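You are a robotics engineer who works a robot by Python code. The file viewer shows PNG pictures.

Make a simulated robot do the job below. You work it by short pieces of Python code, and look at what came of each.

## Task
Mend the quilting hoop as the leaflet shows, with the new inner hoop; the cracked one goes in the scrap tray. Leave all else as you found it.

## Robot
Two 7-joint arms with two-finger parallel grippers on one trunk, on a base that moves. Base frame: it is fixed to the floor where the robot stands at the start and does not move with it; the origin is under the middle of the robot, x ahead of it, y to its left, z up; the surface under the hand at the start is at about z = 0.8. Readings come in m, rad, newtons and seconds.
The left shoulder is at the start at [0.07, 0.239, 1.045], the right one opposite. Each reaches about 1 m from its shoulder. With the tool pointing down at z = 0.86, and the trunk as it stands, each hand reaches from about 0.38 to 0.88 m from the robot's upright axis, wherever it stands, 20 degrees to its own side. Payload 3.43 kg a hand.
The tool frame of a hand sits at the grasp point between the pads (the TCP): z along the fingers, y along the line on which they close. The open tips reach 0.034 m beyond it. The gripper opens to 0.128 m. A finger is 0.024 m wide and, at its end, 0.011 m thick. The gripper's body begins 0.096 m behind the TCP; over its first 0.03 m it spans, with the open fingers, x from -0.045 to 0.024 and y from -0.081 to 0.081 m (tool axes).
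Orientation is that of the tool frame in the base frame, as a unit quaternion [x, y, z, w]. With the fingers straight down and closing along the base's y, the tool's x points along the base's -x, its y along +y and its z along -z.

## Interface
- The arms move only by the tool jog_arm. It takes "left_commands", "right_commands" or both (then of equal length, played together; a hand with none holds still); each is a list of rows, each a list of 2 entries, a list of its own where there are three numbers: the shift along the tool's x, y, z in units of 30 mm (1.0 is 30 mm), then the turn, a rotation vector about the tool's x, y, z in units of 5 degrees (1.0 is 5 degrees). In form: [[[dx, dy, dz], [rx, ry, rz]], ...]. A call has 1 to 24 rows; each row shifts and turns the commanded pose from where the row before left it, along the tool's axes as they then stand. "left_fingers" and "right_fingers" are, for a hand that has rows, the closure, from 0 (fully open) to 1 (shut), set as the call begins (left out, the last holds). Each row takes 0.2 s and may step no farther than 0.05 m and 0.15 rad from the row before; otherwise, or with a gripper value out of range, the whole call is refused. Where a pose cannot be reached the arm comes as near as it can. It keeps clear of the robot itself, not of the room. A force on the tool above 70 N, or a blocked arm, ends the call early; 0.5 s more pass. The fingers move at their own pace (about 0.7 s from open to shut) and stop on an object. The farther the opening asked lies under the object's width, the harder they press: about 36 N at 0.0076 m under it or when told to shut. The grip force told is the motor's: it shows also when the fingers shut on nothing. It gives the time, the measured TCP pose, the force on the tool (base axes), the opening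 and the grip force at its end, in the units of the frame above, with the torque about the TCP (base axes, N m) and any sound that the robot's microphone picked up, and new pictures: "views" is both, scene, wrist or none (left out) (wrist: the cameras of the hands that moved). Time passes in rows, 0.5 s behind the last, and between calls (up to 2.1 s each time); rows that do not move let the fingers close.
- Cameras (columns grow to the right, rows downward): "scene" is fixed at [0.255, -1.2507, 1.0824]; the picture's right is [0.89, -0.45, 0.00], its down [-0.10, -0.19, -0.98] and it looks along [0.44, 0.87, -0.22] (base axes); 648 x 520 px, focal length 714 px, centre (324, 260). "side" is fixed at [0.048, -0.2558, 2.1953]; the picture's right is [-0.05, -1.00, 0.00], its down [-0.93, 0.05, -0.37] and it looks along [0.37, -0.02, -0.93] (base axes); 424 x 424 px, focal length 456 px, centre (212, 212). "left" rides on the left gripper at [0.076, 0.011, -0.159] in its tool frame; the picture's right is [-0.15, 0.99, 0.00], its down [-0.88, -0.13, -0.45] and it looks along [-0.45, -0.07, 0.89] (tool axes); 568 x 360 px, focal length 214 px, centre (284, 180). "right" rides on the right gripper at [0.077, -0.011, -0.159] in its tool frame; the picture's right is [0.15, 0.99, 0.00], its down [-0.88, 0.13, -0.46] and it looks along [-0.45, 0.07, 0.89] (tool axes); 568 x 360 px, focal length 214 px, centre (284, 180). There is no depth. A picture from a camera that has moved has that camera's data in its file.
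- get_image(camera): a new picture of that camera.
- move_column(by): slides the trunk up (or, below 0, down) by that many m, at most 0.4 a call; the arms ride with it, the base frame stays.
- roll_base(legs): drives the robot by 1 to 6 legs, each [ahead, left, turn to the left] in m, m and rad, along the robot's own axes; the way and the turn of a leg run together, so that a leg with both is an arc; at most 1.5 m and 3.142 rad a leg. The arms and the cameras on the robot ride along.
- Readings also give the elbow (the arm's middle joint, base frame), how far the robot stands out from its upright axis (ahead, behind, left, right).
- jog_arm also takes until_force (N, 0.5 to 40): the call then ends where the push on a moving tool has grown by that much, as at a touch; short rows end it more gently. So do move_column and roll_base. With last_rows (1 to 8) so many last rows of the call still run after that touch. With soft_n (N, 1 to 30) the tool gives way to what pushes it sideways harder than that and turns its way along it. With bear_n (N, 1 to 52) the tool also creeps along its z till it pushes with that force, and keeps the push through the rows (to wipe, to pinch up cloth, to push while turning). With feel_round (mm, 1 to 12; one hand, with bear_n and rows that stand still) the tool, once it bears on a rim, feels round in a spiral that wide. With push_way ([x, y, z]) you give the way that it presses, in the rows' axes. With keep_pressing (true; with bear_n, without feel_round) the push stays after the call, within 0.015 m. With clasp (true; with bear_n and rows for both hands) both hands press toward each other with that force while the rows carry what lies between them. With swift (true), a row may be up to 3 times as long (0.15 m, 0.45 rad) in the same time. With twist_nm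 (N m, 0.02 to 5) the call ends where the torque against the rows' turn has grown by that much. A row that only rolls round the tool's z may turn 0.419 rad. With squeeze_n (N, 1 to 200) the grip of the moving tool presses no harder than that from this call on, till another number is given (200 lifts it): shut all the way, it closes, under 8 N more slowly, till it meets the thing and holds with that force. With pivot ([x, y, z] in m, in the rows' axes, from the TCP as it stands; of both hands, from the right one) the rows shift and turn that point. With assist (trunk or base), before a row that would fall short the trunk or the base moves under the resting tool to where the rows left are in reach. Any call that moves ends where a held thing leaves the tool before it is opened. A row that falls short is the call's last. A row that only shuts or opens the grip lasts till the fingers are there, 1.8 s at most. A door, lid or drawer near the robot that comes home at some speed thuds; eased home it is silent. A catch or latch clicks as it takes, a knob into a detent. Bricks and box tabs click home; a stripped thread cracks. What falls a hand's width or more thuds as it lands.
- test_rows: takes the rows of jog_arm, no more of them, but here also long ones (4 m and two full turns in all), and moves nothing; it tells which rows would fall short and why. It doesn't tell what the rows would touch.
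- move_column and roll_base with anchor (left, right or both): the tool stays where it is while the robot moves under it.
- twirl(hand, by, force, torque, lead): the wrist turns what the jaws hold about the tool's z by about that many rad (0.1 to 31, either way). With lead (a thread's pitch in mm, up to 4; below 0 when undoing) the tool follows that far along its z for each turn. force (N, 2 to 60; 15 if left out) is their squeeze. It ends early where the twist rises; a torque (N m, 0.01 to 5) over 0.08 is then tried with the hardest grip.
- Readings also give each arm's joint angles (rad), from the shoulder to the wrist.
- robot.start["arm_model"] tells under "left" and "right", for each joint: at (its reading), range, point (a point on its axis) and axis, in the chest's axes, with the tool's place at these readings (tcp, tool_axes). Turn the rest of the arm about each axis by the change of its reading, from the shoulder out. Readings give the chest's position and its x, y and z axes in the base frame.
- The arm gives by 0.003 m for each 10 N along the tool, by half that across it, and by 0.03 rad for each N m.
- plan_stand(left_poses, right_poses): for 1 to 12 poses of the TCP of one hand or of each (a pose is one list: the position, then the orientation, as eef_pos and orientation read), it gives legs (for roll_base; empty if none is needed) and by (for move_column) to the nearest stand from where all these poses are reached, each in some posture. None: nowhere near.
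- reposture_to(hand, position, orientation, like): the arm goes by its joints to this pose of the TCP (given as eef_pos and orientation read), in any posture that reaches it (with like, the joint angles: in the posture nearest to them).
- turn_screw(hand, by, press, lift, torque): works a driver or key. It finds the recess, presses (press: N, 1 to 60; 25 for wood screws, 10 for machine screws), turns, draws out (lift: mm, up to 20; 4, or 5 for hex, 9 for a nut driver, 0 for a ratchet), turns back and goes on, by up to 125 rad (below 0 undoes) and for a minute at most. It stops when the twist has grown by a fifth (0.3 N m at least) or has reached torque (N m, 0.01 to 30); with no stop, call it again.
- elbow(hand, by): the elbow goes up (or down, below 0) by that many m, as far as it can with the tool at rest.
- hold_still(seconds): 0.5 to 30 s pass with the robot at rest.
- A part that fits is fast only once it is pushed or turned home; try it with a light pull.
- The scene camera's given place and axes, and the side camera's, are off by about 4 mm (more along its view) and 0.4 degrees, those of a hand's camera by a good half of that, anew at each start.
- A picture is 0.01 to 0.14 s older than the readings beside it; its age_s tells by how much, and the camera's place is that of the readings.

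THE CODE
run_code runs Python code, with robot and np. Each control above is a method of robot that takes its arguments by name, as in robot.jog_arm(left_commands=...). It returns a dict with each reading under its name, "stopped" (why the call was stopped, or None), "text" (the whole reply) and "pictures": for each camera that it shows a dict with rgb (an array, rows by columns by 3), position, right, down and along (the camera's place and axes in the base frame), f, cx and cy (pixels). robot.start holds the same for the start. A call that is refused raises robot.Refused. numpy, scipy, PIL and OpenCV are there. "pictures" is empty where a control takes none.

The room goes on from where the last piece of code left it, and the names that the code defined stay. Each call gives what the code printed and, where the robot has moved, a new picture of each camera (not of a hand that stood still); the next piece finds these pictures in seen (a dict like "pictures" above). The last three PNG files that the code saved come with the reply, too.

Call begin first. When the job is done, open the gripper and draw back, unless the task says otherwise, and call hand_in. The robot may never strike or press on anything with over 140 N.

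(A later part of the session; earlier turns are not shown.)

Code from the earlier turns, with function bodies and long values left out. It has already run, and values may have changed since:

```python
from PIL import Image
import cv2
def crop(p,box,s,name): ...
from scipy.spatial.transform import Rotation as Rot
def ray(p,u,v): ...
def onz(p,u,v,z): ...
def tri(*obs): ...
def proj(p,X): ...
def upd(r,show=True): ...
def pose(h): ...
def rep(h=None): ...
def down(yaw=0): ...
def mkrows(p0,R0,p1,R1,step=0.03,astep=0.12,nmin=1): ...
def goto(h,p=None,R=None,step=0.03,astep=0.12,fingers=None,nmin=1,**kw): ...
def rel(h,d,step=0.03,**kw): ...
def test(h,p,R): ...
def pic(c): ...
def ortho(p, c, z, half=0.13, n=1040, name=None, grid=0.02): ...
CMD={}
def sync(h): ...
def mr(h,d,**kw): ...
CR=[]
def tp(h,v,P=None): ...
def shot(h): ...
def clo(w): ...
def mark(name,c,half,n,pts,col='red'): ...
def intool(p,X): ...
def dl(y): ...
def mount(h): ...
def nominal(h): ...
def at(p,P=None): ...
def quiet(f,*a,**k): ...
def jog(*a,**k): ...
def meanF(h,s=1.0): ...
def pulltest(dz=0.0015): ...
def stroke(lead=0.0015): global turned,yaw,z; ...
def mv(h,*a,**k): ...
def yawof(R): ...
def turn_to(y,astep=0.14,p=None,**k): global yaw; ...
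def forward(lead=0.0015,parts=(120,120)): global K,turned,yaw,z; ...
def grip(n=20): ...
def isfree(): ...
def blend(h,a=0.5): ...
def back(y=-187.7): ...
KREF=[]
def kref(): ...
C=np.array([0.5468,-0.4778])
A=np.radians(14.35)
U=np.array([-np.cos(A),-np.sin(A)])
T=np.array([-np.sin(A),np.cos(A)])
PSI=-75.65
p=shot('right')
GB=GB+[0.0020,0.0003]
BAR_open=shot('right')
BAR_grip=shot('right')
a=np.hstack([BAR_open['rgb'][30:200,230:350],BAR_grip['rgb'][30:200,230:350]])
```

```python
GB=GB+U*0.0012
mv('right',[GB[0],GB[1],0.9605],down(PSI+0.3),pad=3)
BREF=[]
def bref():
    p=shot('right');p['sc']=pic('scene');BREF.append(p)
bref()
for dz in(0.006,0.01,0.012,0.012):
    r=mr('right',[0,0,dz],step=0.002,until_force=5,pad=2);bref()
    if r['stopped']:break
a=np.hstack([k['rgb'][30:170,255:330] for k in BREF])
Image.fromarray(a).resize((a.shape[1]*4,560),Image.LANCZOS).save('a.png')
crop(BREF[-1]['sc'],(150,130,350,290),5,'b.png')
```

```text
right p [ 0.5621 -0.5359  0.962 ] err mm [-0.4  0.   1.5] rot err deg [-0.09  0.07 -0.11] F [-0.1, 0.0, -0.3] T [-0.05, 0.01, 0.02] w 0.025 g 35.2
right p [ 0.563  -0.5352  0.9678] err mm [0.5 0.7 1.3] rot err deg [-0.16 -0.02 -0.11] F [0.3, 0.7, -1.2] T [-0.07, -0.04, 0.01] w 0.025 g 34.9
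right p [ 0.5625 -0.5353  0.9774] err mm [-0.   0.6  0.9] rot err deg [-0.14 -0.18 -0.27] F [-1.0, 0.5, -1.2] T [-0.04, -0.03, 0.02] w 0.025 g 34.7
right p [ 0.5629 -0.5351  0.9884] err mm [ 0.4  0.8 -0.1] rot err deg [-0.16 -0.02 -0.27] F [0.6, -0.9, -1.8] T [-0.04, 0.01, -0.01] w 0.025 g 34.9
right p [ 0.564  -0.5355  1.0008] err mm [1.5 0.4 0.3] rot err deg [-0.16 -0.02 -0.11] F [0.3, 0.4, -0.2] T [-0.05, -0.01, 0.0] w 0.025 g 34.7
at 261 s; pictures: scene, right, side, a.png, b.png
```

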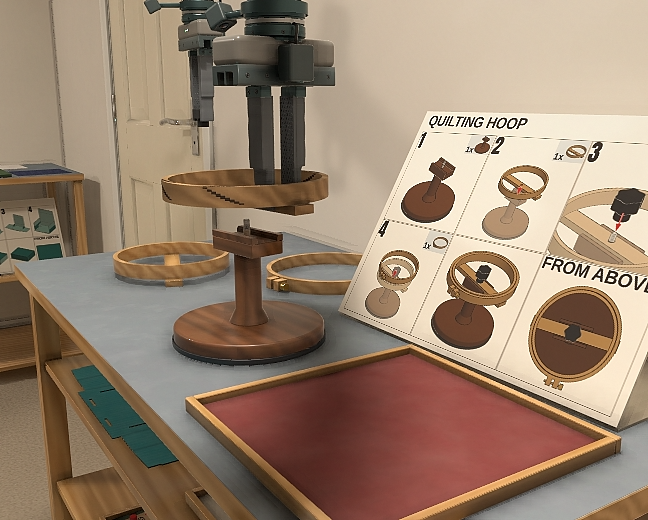

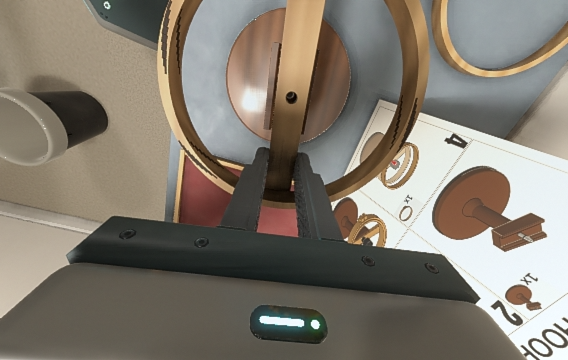

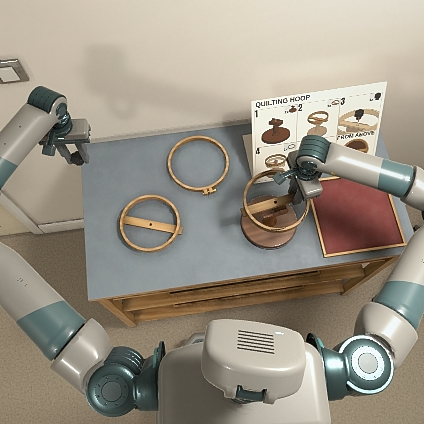

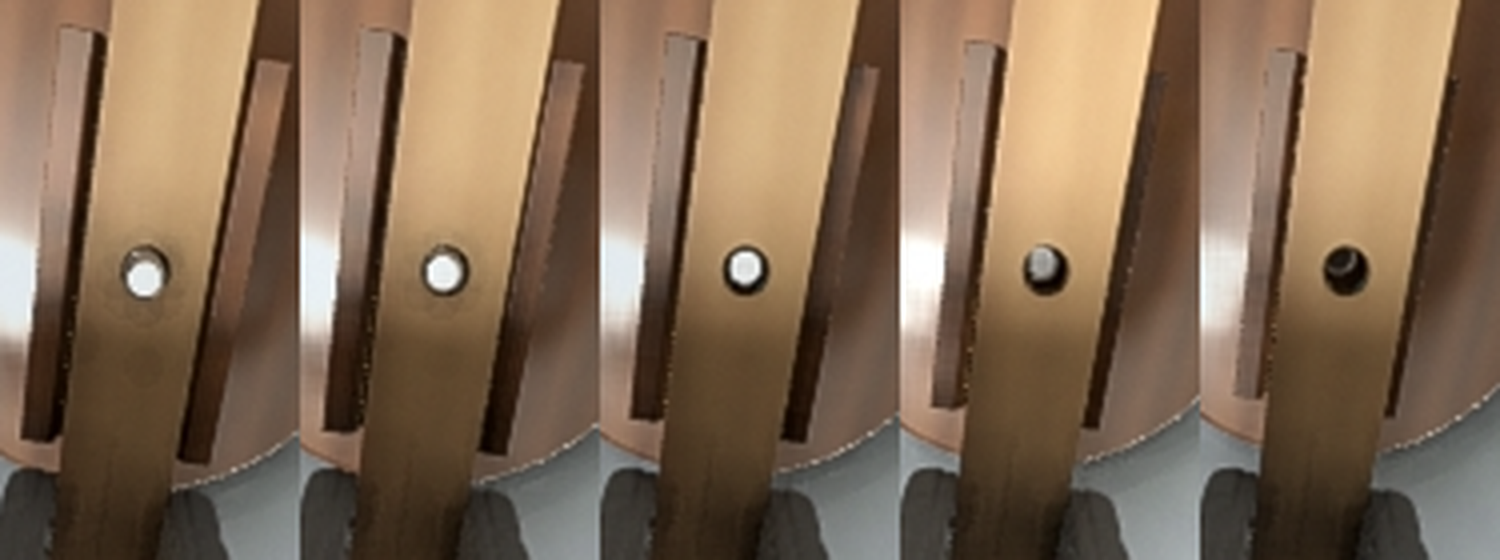

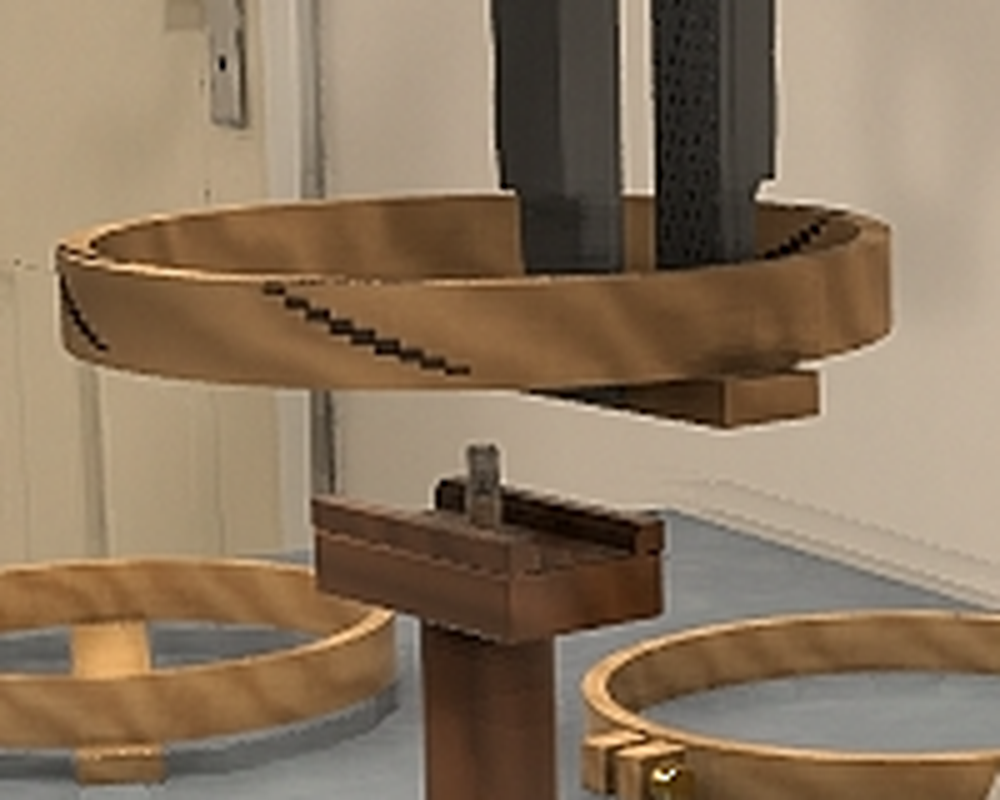

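```python
q=CR[-1];q=at(q)
cs=[onz(q,u,v,0.812) for u,v in[(41,8),(201,21),(209,163),(93,158)]];print(np.array(cs))
TC=np.mean(cs,0)[:2];print(TC)
GT=TC-0.06*T
mv('right',[GT[0],GT[1],1.0],step=0.02)
mv('right',[GT[0],GT[1],0.89],step=0.02,pad=2)
p=shot('right');ortho(at(p),TC,0.812,half=0.2,n=1000,name='a.png',grid=0.05)
rep('right')
```

```text
[[ 0.4394 -0.8989  0.812 ]
 [ 0.4182 -0.6363  0.812 ]
 [ 0.6801 -0.6257  0.812 ]
 [ 0.7058 -0.8814  0.812 ]]
[ 0.5609 -0.7606]
right p [ 0.5741 -0.8159  1.002 ] err mm [-1.6  2.8  2. ] rot err deg [-0.07 -0.09 -0.11] F [-0.5, 0.2, -1.0] T [-0.07, 0.01, -0.01] w 0.025 g 34.7
right p [ 0.5752 -0.8174  0.8923] err mm [-0.5  1.3  2.3] rot err deg [-0.09  0.07 -0.27] F [0.5, 0.1, -1.9] T [-0.05, 0.04, 0.0] w 0.025 g 35.2
right p [ 0.5752 -0.8174  0.8923] z [-0.0012 -0.0016 -1.    ] y [ 0.9687  0.2484 -0.0016] F [0.5, 0.1, -1.9] T [-0.05, 0.04, 0.0] w 0.025 g 35.2 
   q [1.309, 1.164, -1.532, 1.632, -1.695, 1.375, -1.344] elb [0.2634, -0.9408, 1.1981]
at 267 s; pictures: scene, right, side, a.png
```

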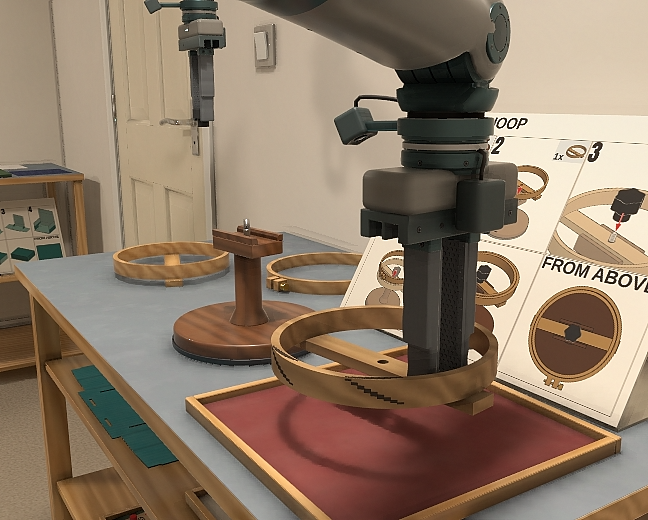

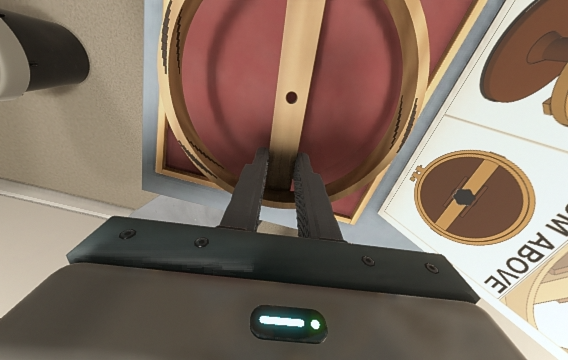

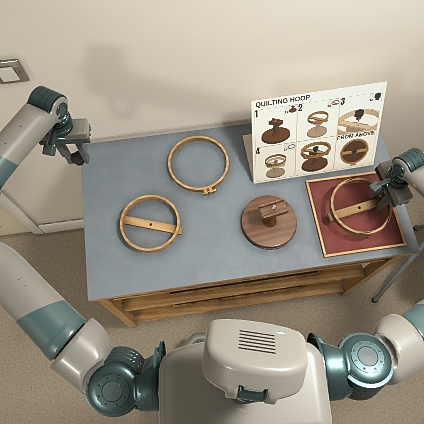

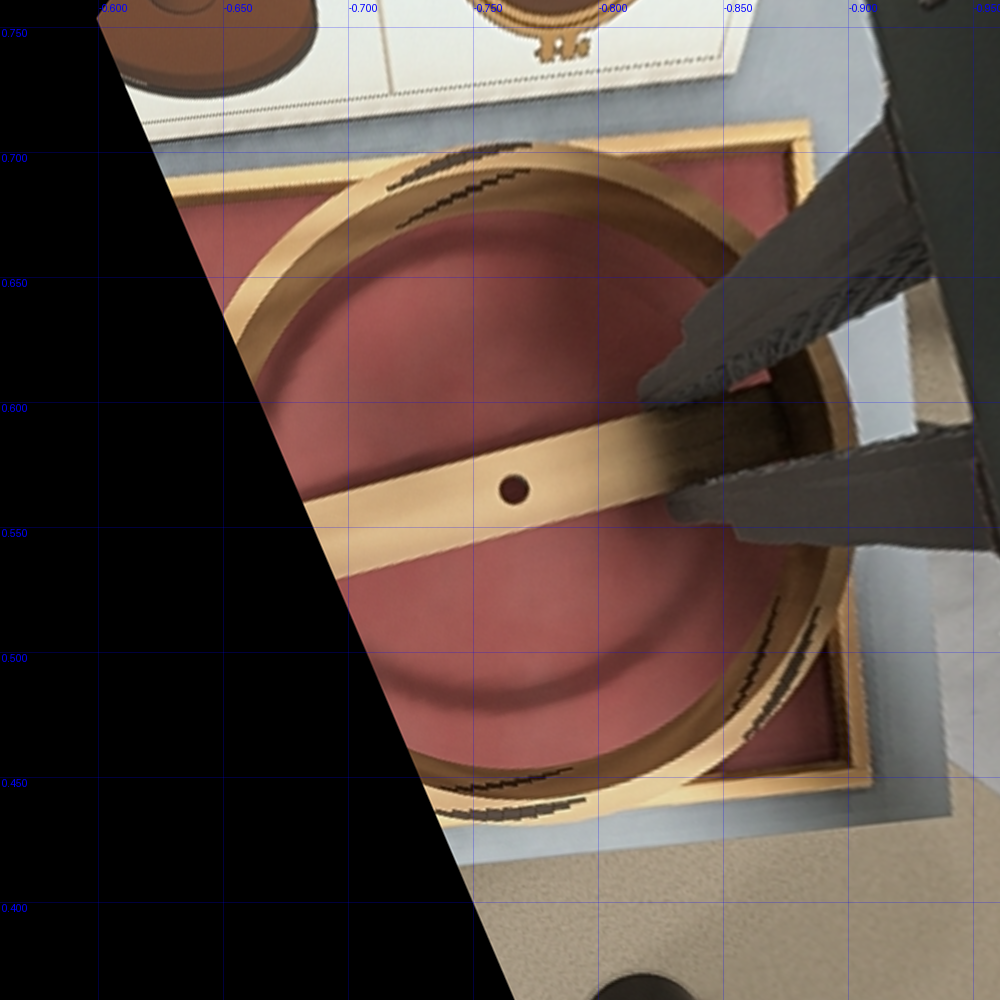

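```python
mv('right',[GT[0]+0.005,GT[1]-0.004,0.853],step=0.005,until_force=4)
r=mr('right',[0,0,-0.022],step=0.001,until_force=3.5)
if r['stopped'] and pose('right')[0][2]<0.847:
    print(meanF('right'))
    mv('right',fingers=clo(0.044),pad=4)
    mr('right',[0,0,0.03],step=0.006,until_force=5)
    mr('right',[0,0,0.16],step=0.025,pad=1)
```

```text
right p [ 0.5807 -0.8226  0.8563] err mm [-0.   0.1  3.3] rot err deg [-0.07 -0.09 -0.27] F [0.4, 0.0, -1.7] T [-0.06, 0.0, -0.01] w 0.025 g 34.7
STOPPED: stopped in row 16 (right hand): the force on the tool changed by as much as was asked; the commanded pose now lies on the row's line, as far along as the tool got
  > stopped in row 16 (right hand): the force on the tool changed by as much as was asked; the commanded pose now lies on the row's line, as far along as the tool got
right p [ 0.5796 -0.8201  0.8429] err mm [-1.1  2.6 11.9] rot err deg [-0.09  0.07 -0.11] F [0.2, -0.7, -0.2] T [-0.09, -0.02, 0.03] w 0.025 g 35.3
(array([0.9, 0.6, 0. ]), array([ 0.01,  0.03, -0.01]))
right p [ 0.5797 -0.8199  0.8427] err mm [ 0.1  0.2 -0.2] rot err deg [ 0.09 -0.07  0.  ] F [1.1, 0.0, -1.2] T [0.01, -0.01, -0.02] w 0.0441 g 0.0
right p [ 0.5807 -0.8194  0.8714] err mm [ 1.1  0.7 -1.5] rot err deg [ 0.09 -0.07  0.  ] F [-0.1, -0.3, 0.3] T [0.01, 0.0, -0.04] w 0.0441 g 0.0
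right p [ 0.5818 -0.8218  1.031 ] err mm [ 2.2 -1.7 -1.9] rot err deg [ 0.09 -0.07  0.  ] F [0.6, 0.0, 0.8] T [-0.04, -0.01, -0.03] w 0.0441 g 0.1
at 278 s; pictures: scene, right, side
```

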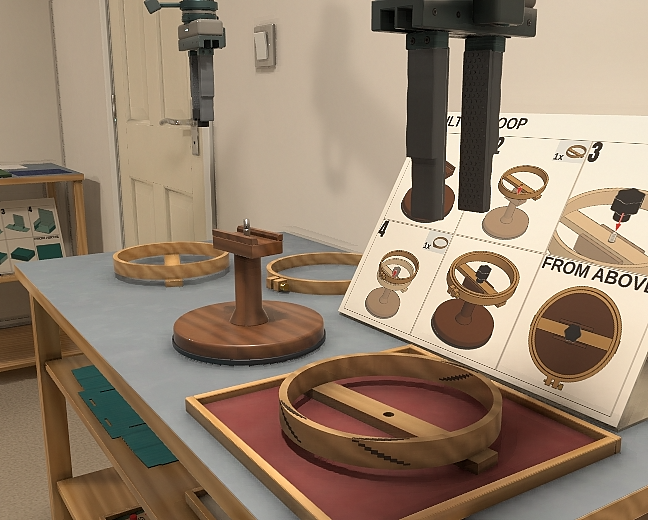

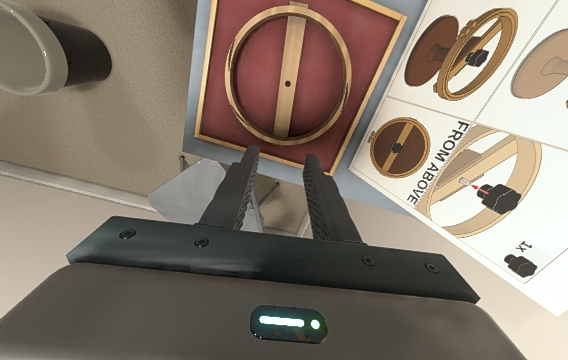

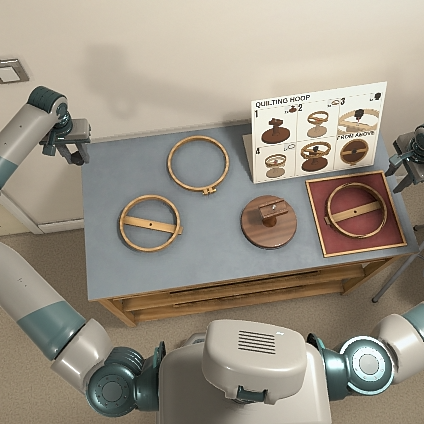

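```python
crop(seen['right'],(350,0,568,320),4,'b.png')
blend('right')
test('right',[0.548,-0.155,1.05],down(-103.5))
mv('right',[0.55,-0.47,1.06],down(-90),step=0.03)
mv('right',[0.548,-0.155,1.05],down(-103.5),step=0.03);blend('right')
mv('right',[0.548,-0.155,0.90],down(-103.5),step=0.02,pad=2)
p=shot('right');NC=np.array([0.562,-0.097])
ortho(at(p),NC,0.811,half=0.11,n=1100,name='a.png',grid=0.01)
rep('right')
```

```text
every row is in reach
right p [ 0.5503 -0.4684  1.0607] err mm [0.3 1.6 0.7] rot err deg [-0.24 -0.24  0.32] F [0.0, 0.5, -0.8] T [0.0, -0.02, 0.01] w 0.0441 g 0.0
right p [ 0.5473 -0.1549  1.0504] err mm [-0.7  0.1  0.4] rot err deg [ 0.07 -0.09  0.18] F [0.4, 0.3, 0.2] T [0.01, 0.01, -0.02] w 0.0441 g 0.0
right p [ 0.5478 -0.1545  0.9001] err mm [-0.2  0.5  0.1] rot err deg [ 0.02  0.16 -0.31] F [0.2, -0.4, 0.0] T [0.04, 0.0, 0.02] w 0.0441 g 0.0
right p [ 0.5478 -0.1545  0.9001] z [-0.0028  0.0003 -1.    ] y [ 0.9711 -0.2387 -0.0028] F [0.2, -0.4, 0.0] T [0.04, 0.0, 0.02] w 0.0441 g 0.0 
   q [1.421, -0.087, -1.667, 1.405, -1.709, 1.466, 0.175] elb [0.4881, -0.4899, 1.1791]
at 287 s; pictures: scene, right, side, b.png, a.png
```

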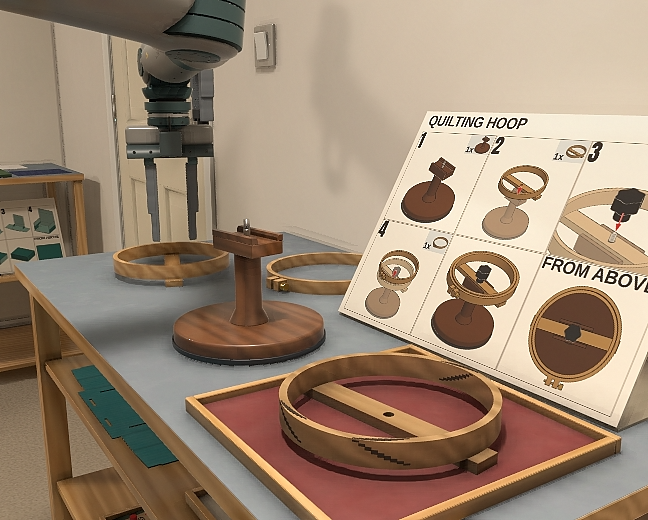

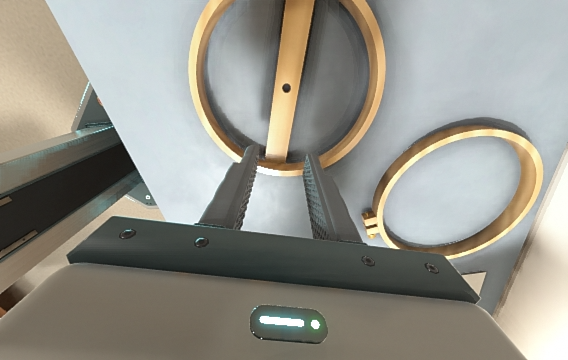

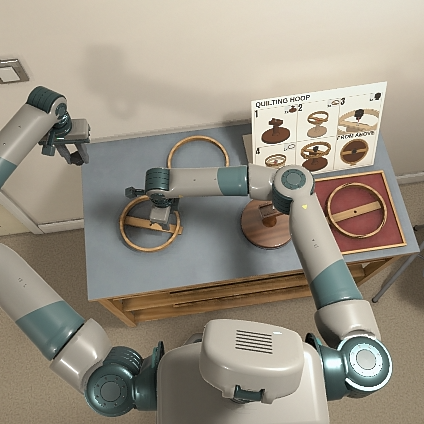

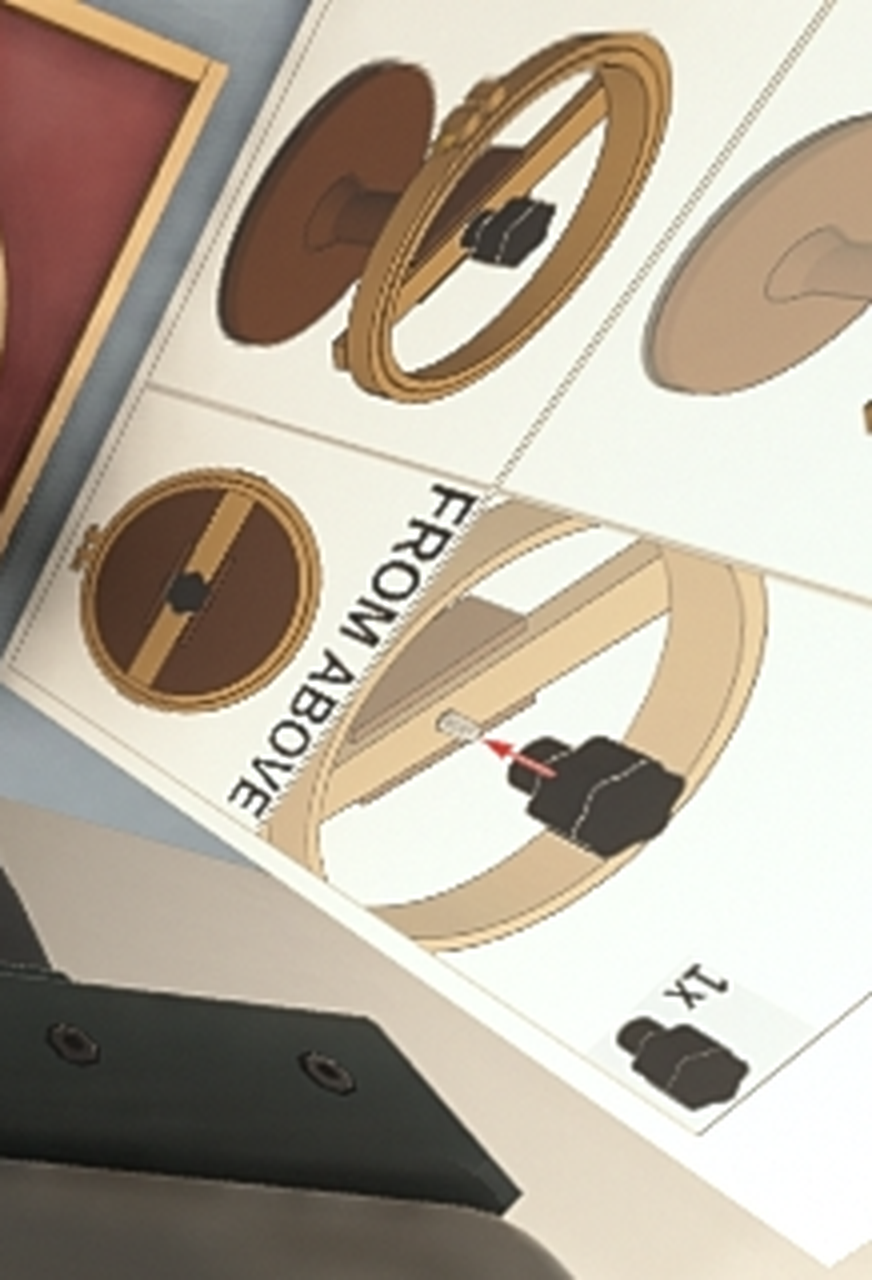

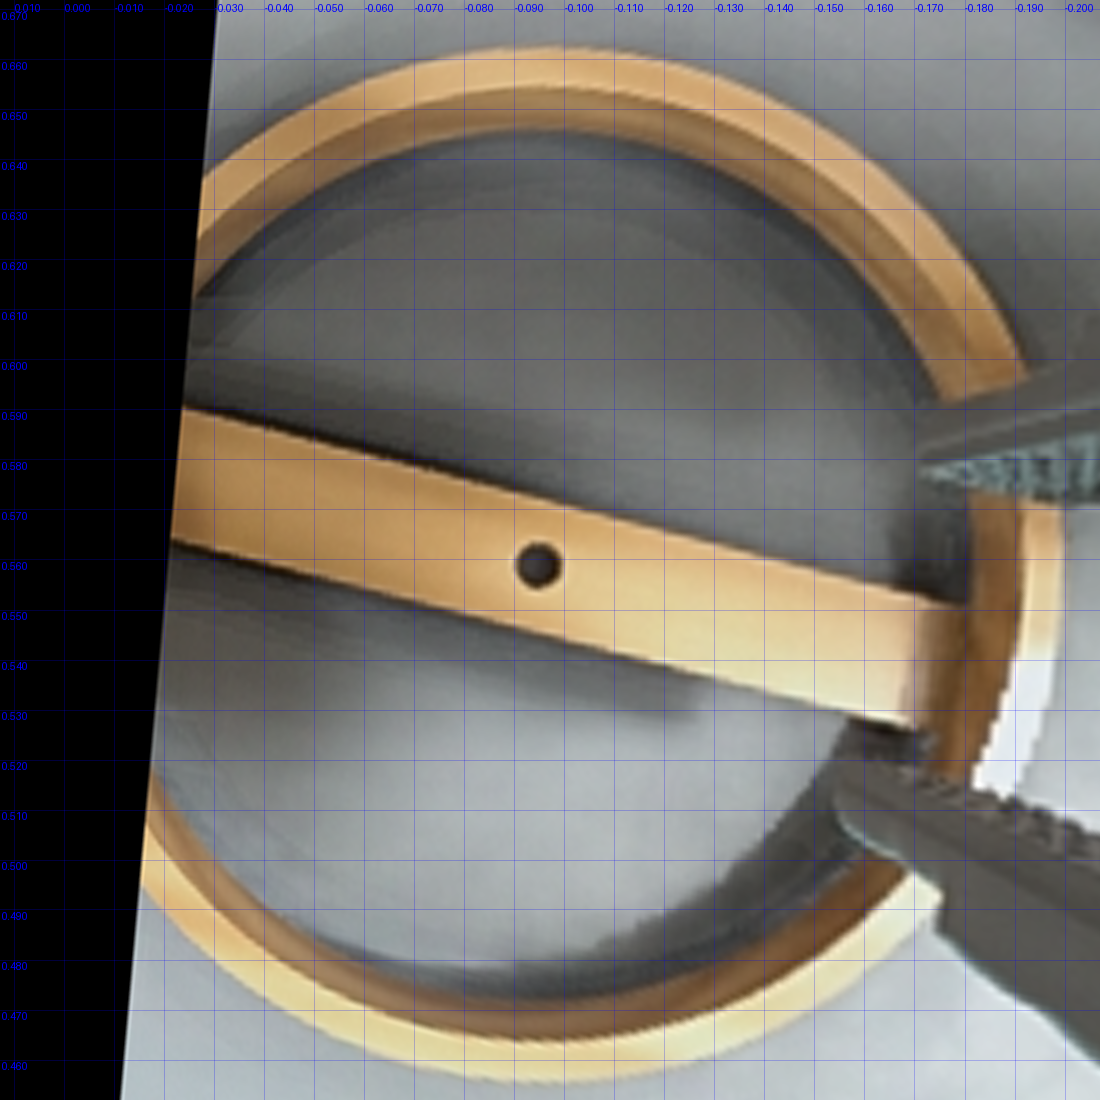

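```python
I_=(np.zeros(3),Rot.identity())
def toolpt(h,u,v,zt):
    q=dict(nominal(h),f=214.0,cx=284.0,cy=180.0);return onz(q,u,v,zt)
def hole(p,guess,r=9):
    g=cv2.cvtColor(p['rgb'],cv2.COLOR_RGB2GRAY).astype(float)
    u0,v0=int(guess[0]),int(guess[1]);w=g[v0-r:v0+r+1,u0-r:u0+r+1]
    bg=np.median(w);m=np.clip((bg*0.8-w)/(bg*0.3),0,1)
    jj,ii=np.meshgrid(np.arange(-r,r+1),np.arange(-r,r+1));m*= (jj**2+ii**2<=r*r)
    return u0+.5+(m*jj).sum()/m.sum(),v0+.5+(m*ii).sum()/m.sum()
href=hole(BREF[-1],(291,98));HT=toolpt('right',*href,0.028);print(href,HT)
PS2=-104.5;R2=down(PS2)
G2=np.array([0.559,-0.0946,0])-R2.apply(HT);print(G2)
mv('right',[G2[0],G2[1],0.875],R2,step=0.01)
mv('right',[G2[0],G2[1],0.8378],R2,step=0.004,pad=2,until_force=4)
p=shot('right');h2=hole(p,(291,98));print(h2,toolpt('right',*h2,0.028))
a=np.hstack([BREF[-1]['rgb'][30:200,230:350],p['rgb'][30:200,230:350]])
Image.fromarray(a).resize((1200,850),Image.LANCZOS).save('a.png')
```

```text
(np.float64(291.497581280234), np.float64(98.04724940938239)) [0.0583 0.0003 0.028 ]
[ 0.5441 -0.151   0.028 ]
right p [ 0.5446 -0.1511  0.8754] err mm [ 0.5 -0.1  0.4] rot err deg [-0.07  0.09  0.28] F [-0.6, -1.0, 0.0] T [0.0, -0.01, 0.05] w 0.0441 g 0.0
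right p [ 0.5429 -0.1519  0.838 ] err mm [-1.2 -0.9  0.2] rot err deg [-0.43 -0.19 -0.2 ] F [-0.2, 0.1, -0.6] T [0.0, 0.0, 0.0] w 0.0441 g 0.0
code35:10: RuntimeWarning: invalid value encountered in scalar divide
  return u0+.5+(m*jj).sum()/m.sum(),v0+.5+(m*ii).sum()/m.sum()
(np.float64(nan), np.float64(nan)) [nan nan nan]
at 291 s; pictures: scene, right, side, a.png
```

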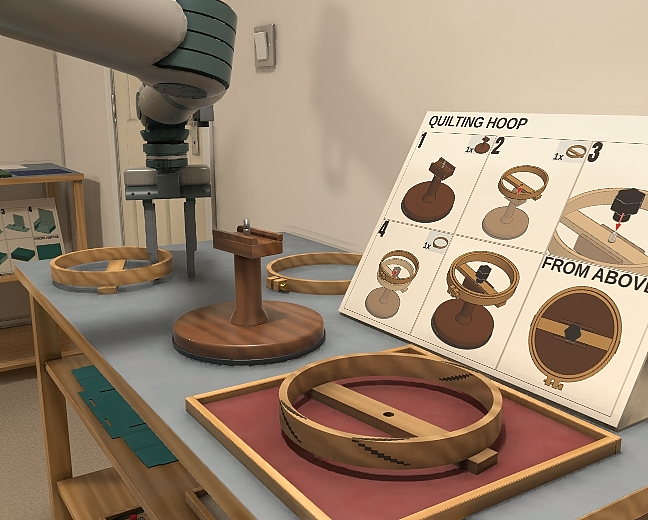

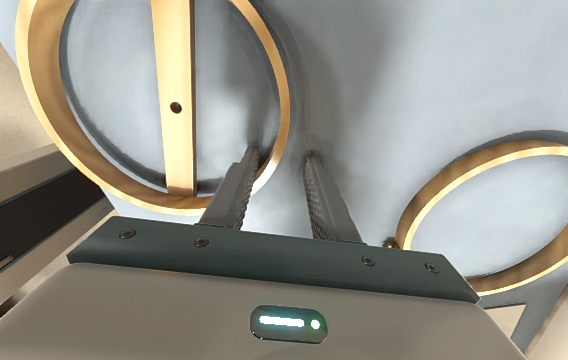

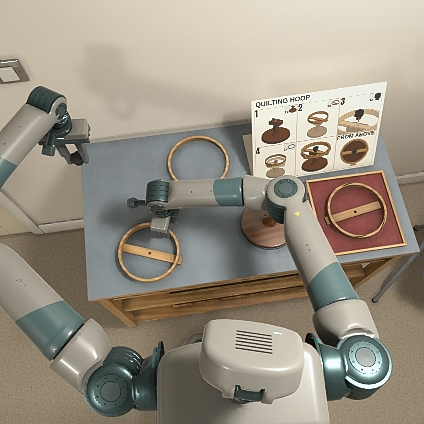

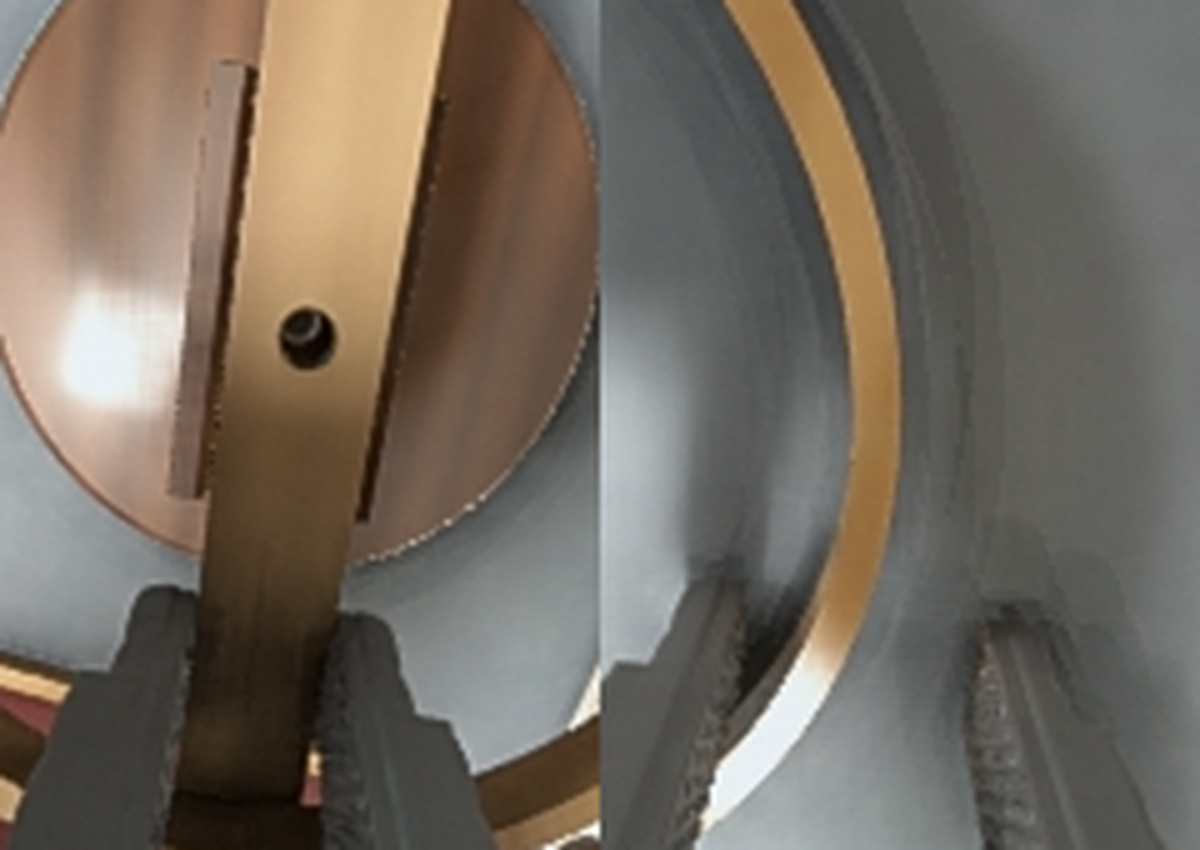

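```python
rep()
p=shot('right')
ortho(at(p),[0.48,-0.10],0.83,half=0.13,n=1040,name='a.png',grid=0.02)
mark('a.png',[0.48,-0.10],0.13,1040,[tp('right',(sx*0.012,y,0.008),CMD['right']) for sx in(-1,1) for y in(-.033,-.022,.022,.033)])
sd=pic('side');ortho(sd,[0.55,-0.2],0.82,half=0.35,n=840,name='b.png',grid=0.05)
sc=pic('scene');crop(sc,(10,180,260,330),5,'c.png')
```

```text
left p [0.6777 0.0827 1.0752] z [ 0.    -0.004 -1.   ] y [-0.004  1.    -0.004] F [-0.7, -0.1, 0.0] T [0.01, 0.01, -0.03] w 0.0352 g 17.7 
   q [1.95, 0.831, -2.023, 1.415, 1.847, -1.447, 0.515] elb [0.3614, 0.2152, 1.3466]
right p [ 0.5429 -0.1519  0.838 ] z [ 0.0033 -0.0076 -1.    ] y [ 0.9672 -0.2538  0.0051] F [-0.2, 0.1, -0.6] T [0.0, 0.0, 0.0] w 0.0441 g 0.0 
   q [1.337, -0.113, -1.73, 1.34, -1.778, 1.398, 0.178] elb [0.478, -0.4785, 1.1394]
at 291 s; pictures: a.png, b.png, c.png
```

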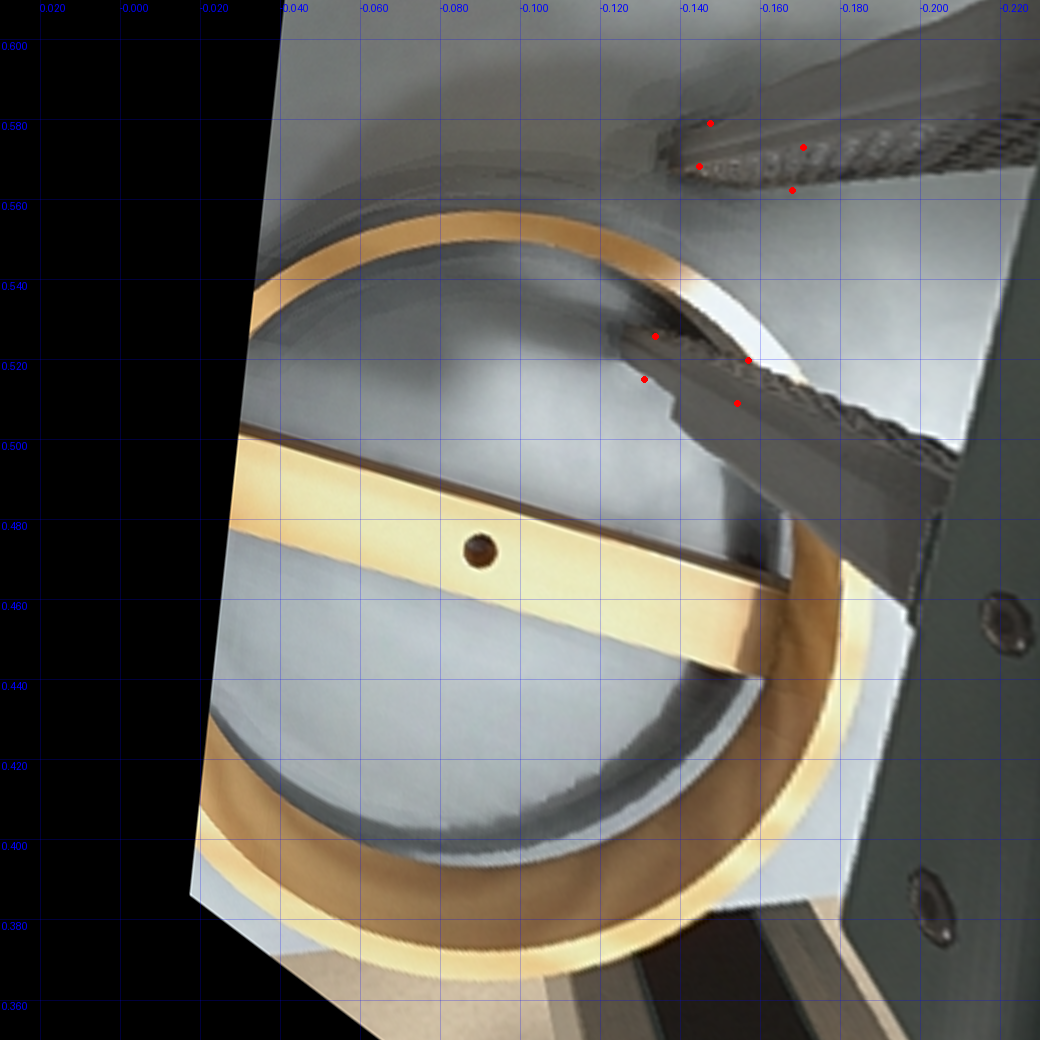

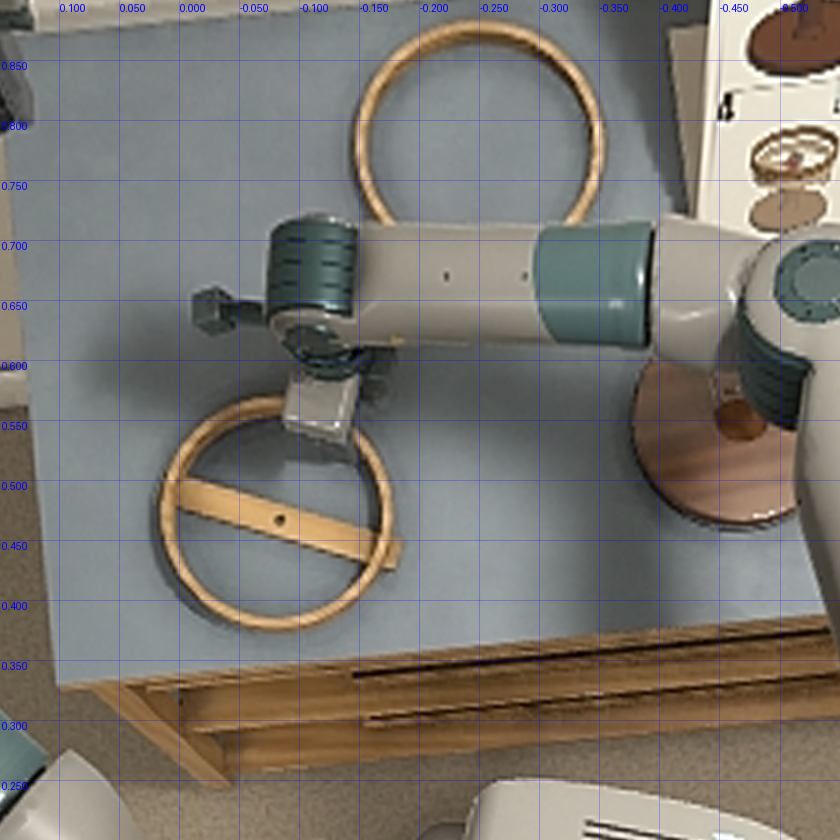

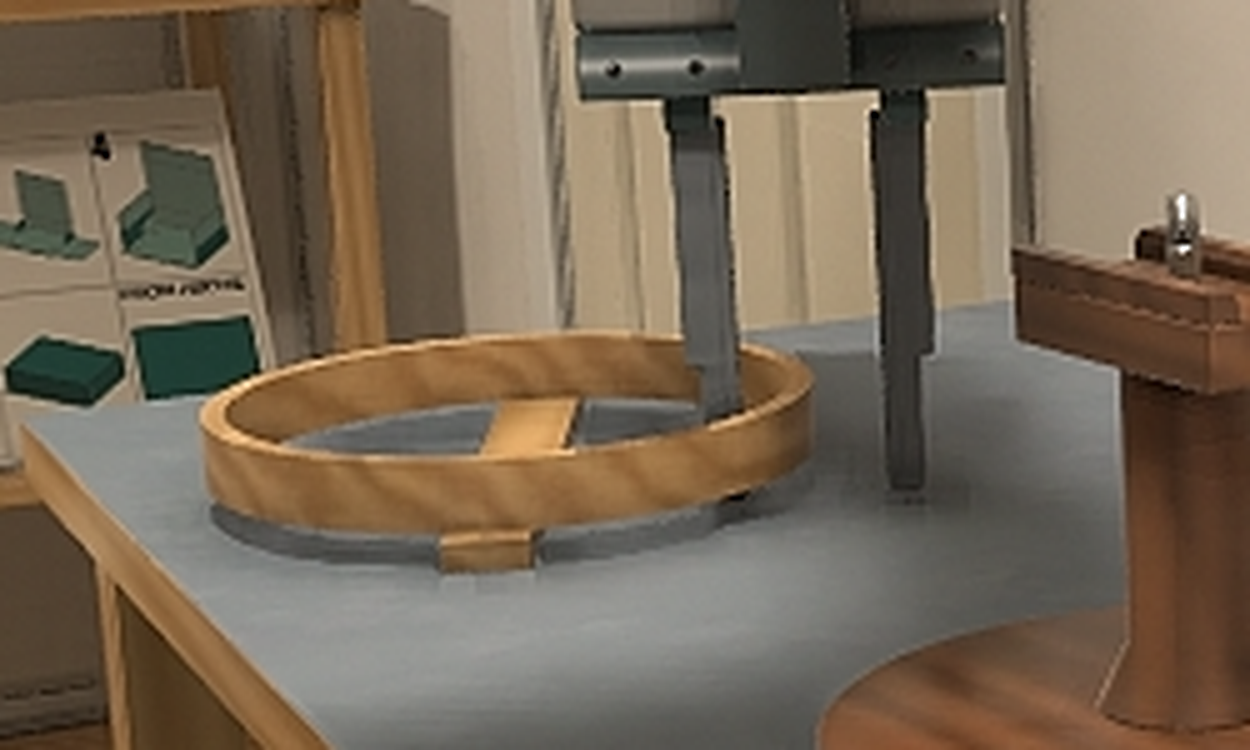

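```python
mr('right',[-0.002,0.002,0.001],step=0.002,until_force=4)
mr('right',[0,0,0.05],step=0.006,until_force=4)
blend('right')
mv('right',[0.446,-0.147,0.89],down(-106),step=0.015,pad=3)
p=shot('right');NC=np.array([0.461,-0.09])
ortho(at(p),NC,0.810,half=0.11,n=1100,name='a.png',grid=0.01)
rep('right')
```

```text
right p [ 0.5419 -0.1497  0.8377] err mm [-0.2 -0.7 -1.1] rot err deg [-0.43 -0.19 -0.2 ] F [0.4, 0.3, 0.7] T [0.01, 0.01, 0.0] w 0.0441 g 0.2
right p [ 0.5423 -0.1489  0.8889] err mm [0.2 0.1 0.1] rot err deg [-0.43 -0.19 -0.2 ] F [-0.2, -0.4, -0.3] T [0.03, 0.02, 0.0] w 0.0441 g 0.1
right p [ 0.4442 -0.1464  0.8875] err mm [-1.8  0.6 -2.5] rot err deg [-0.32  0.05  0.31] F [-0.1, -0.1, -0.3] T [0.02, 0.0, -0.02] w 0.0441 g 0.0
right p [ 0.4442 -0.1464  0.8875] z [-0.0008 -0.0056 -1.    ] y [ 0.9628 -0.2704  0.0008] F [-0.1, -0.1, -0.3] T [0.02, 0.0, -0.02] w 0.0441 g 0.0 
   q [1.389, -0.105, -1.703, 1.674, -1.766, 1.482, 0.504] elb [0.4853, -0.4797, 1.1635]
at 296 s; pictures: scene, right, side, a.png
```

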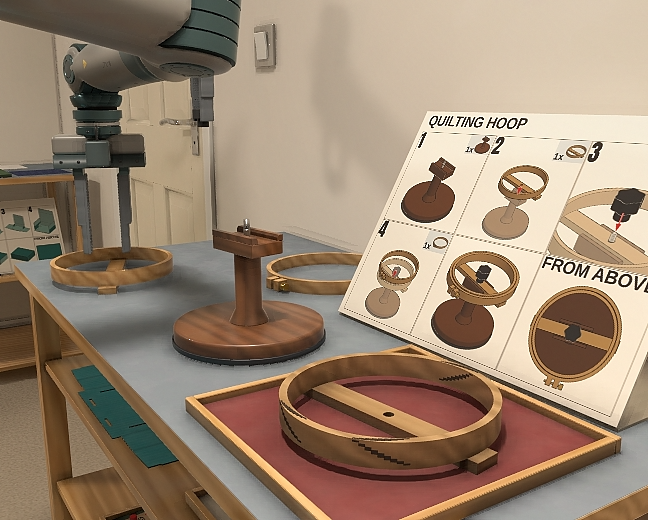

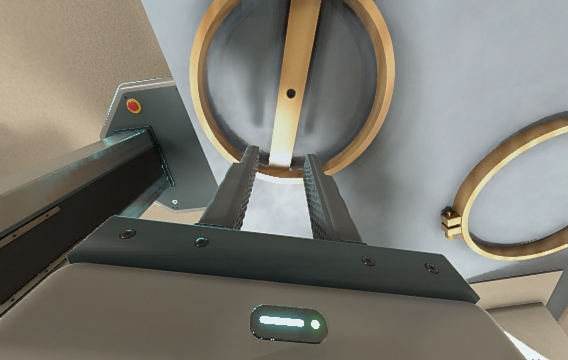

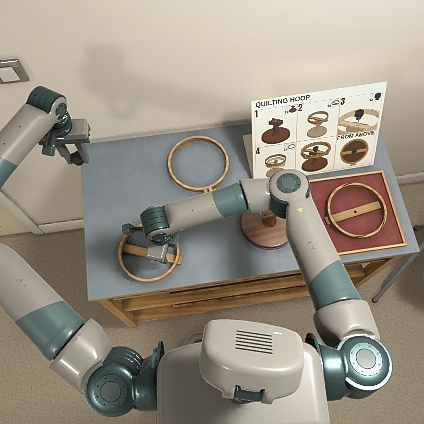

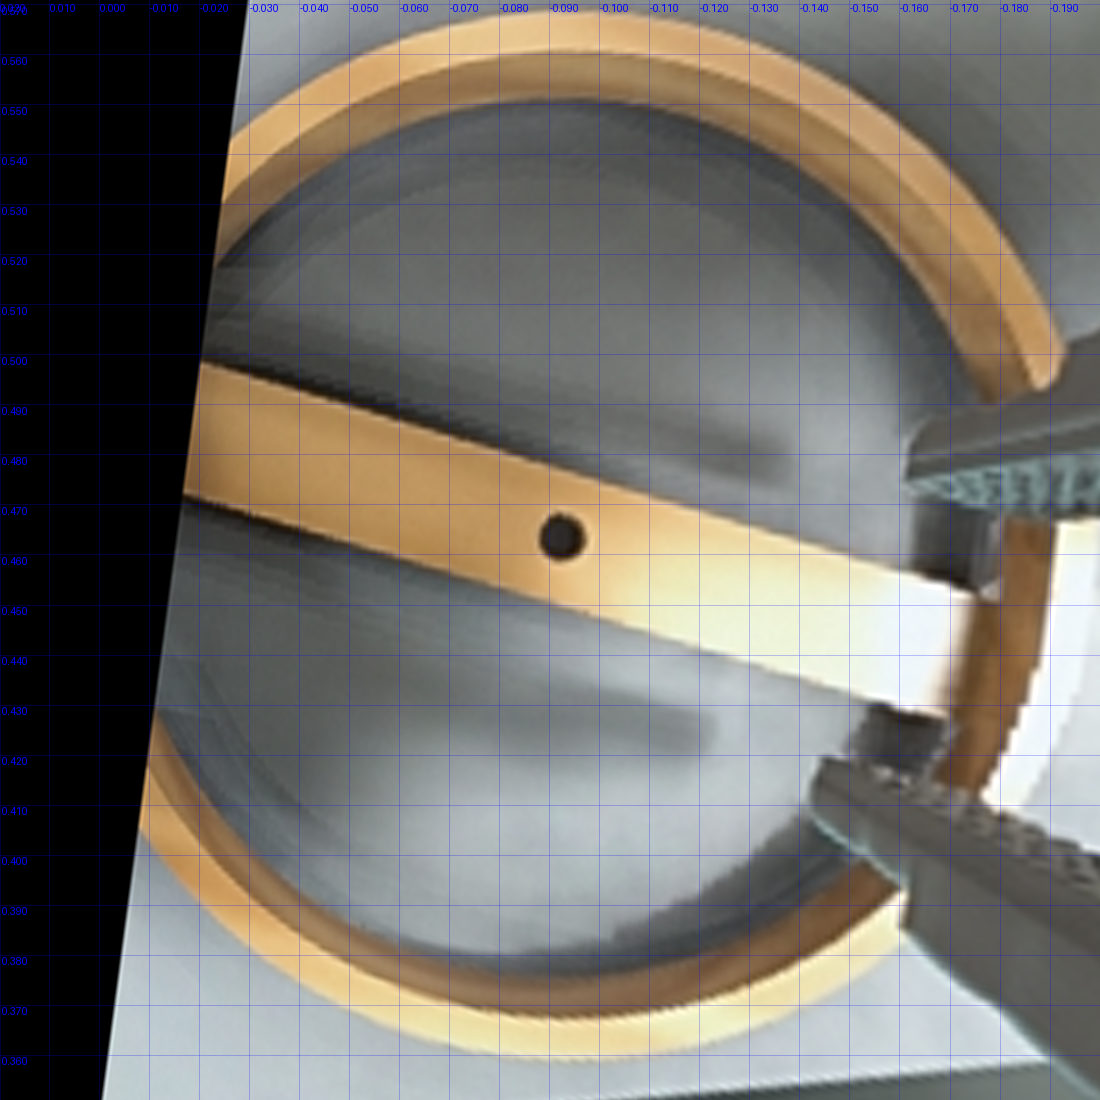

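```python
PS2=-106.6;R2=down(PS2)
G2=np.array([0.4636,-0.0924,0])-R2.apply(HT);print(G2)
mv('right',[G2[0],G2[1],0.872],R2,step=0.008,pad=2)
p=shot('right');h2=hole(p,(291,95));e=toolpt('right',*h2,0.062)-HT;print(h2,e)
if np.all(np.abs(e[:2])<0.004):
    blend('right',0.0)
    mv('right',[G2[0],G2[1],0.8392],R2,step=0.004,pad=2,until_force=4)
    p=shot('right');h2=hole(p,(291,98));print(h2,toolpt('right',*h2,0.028)-HT)
a=np.hstack([BREF[-1]['rgb'][30:200,230:350],p['rgb'][30:200,230:350]])
Image.fromarray(a).resize((1200,850),Image.LANCZOS).save('a.png')
```

```text
[ 0.4466 -0.1482  0.028 ]
right p [ 0.446  -0.1492  0.8719] err mm [-0.6 -1.  -0.1] rot err deg [ 0.02  0.16 -0.07] F [1.1, -1.2, -0.3] T [-0.02, 0.02, 0.01] w 0.0441 g 0.1
(np.float64(289.08428094553153), np.float64(93.74987108855538)) [ 0.     -0.0013  0.034 ]
right p [ 0.4457 -0.1475  0.8396] err mm [-0.9  0.7  0.4] rot err deg [-0.05  0.25  0.02] F [0.3, -0.3, 0.0] T [0.02, -0.03, 0.02] w 0.0441 g 0.0
(np.float64(289.12442595371255), np.float64(97.97956167871595)) [-0.0002 -0.0019  0.    ]
at 300 s; pictures: scene, right, side, a.png
```

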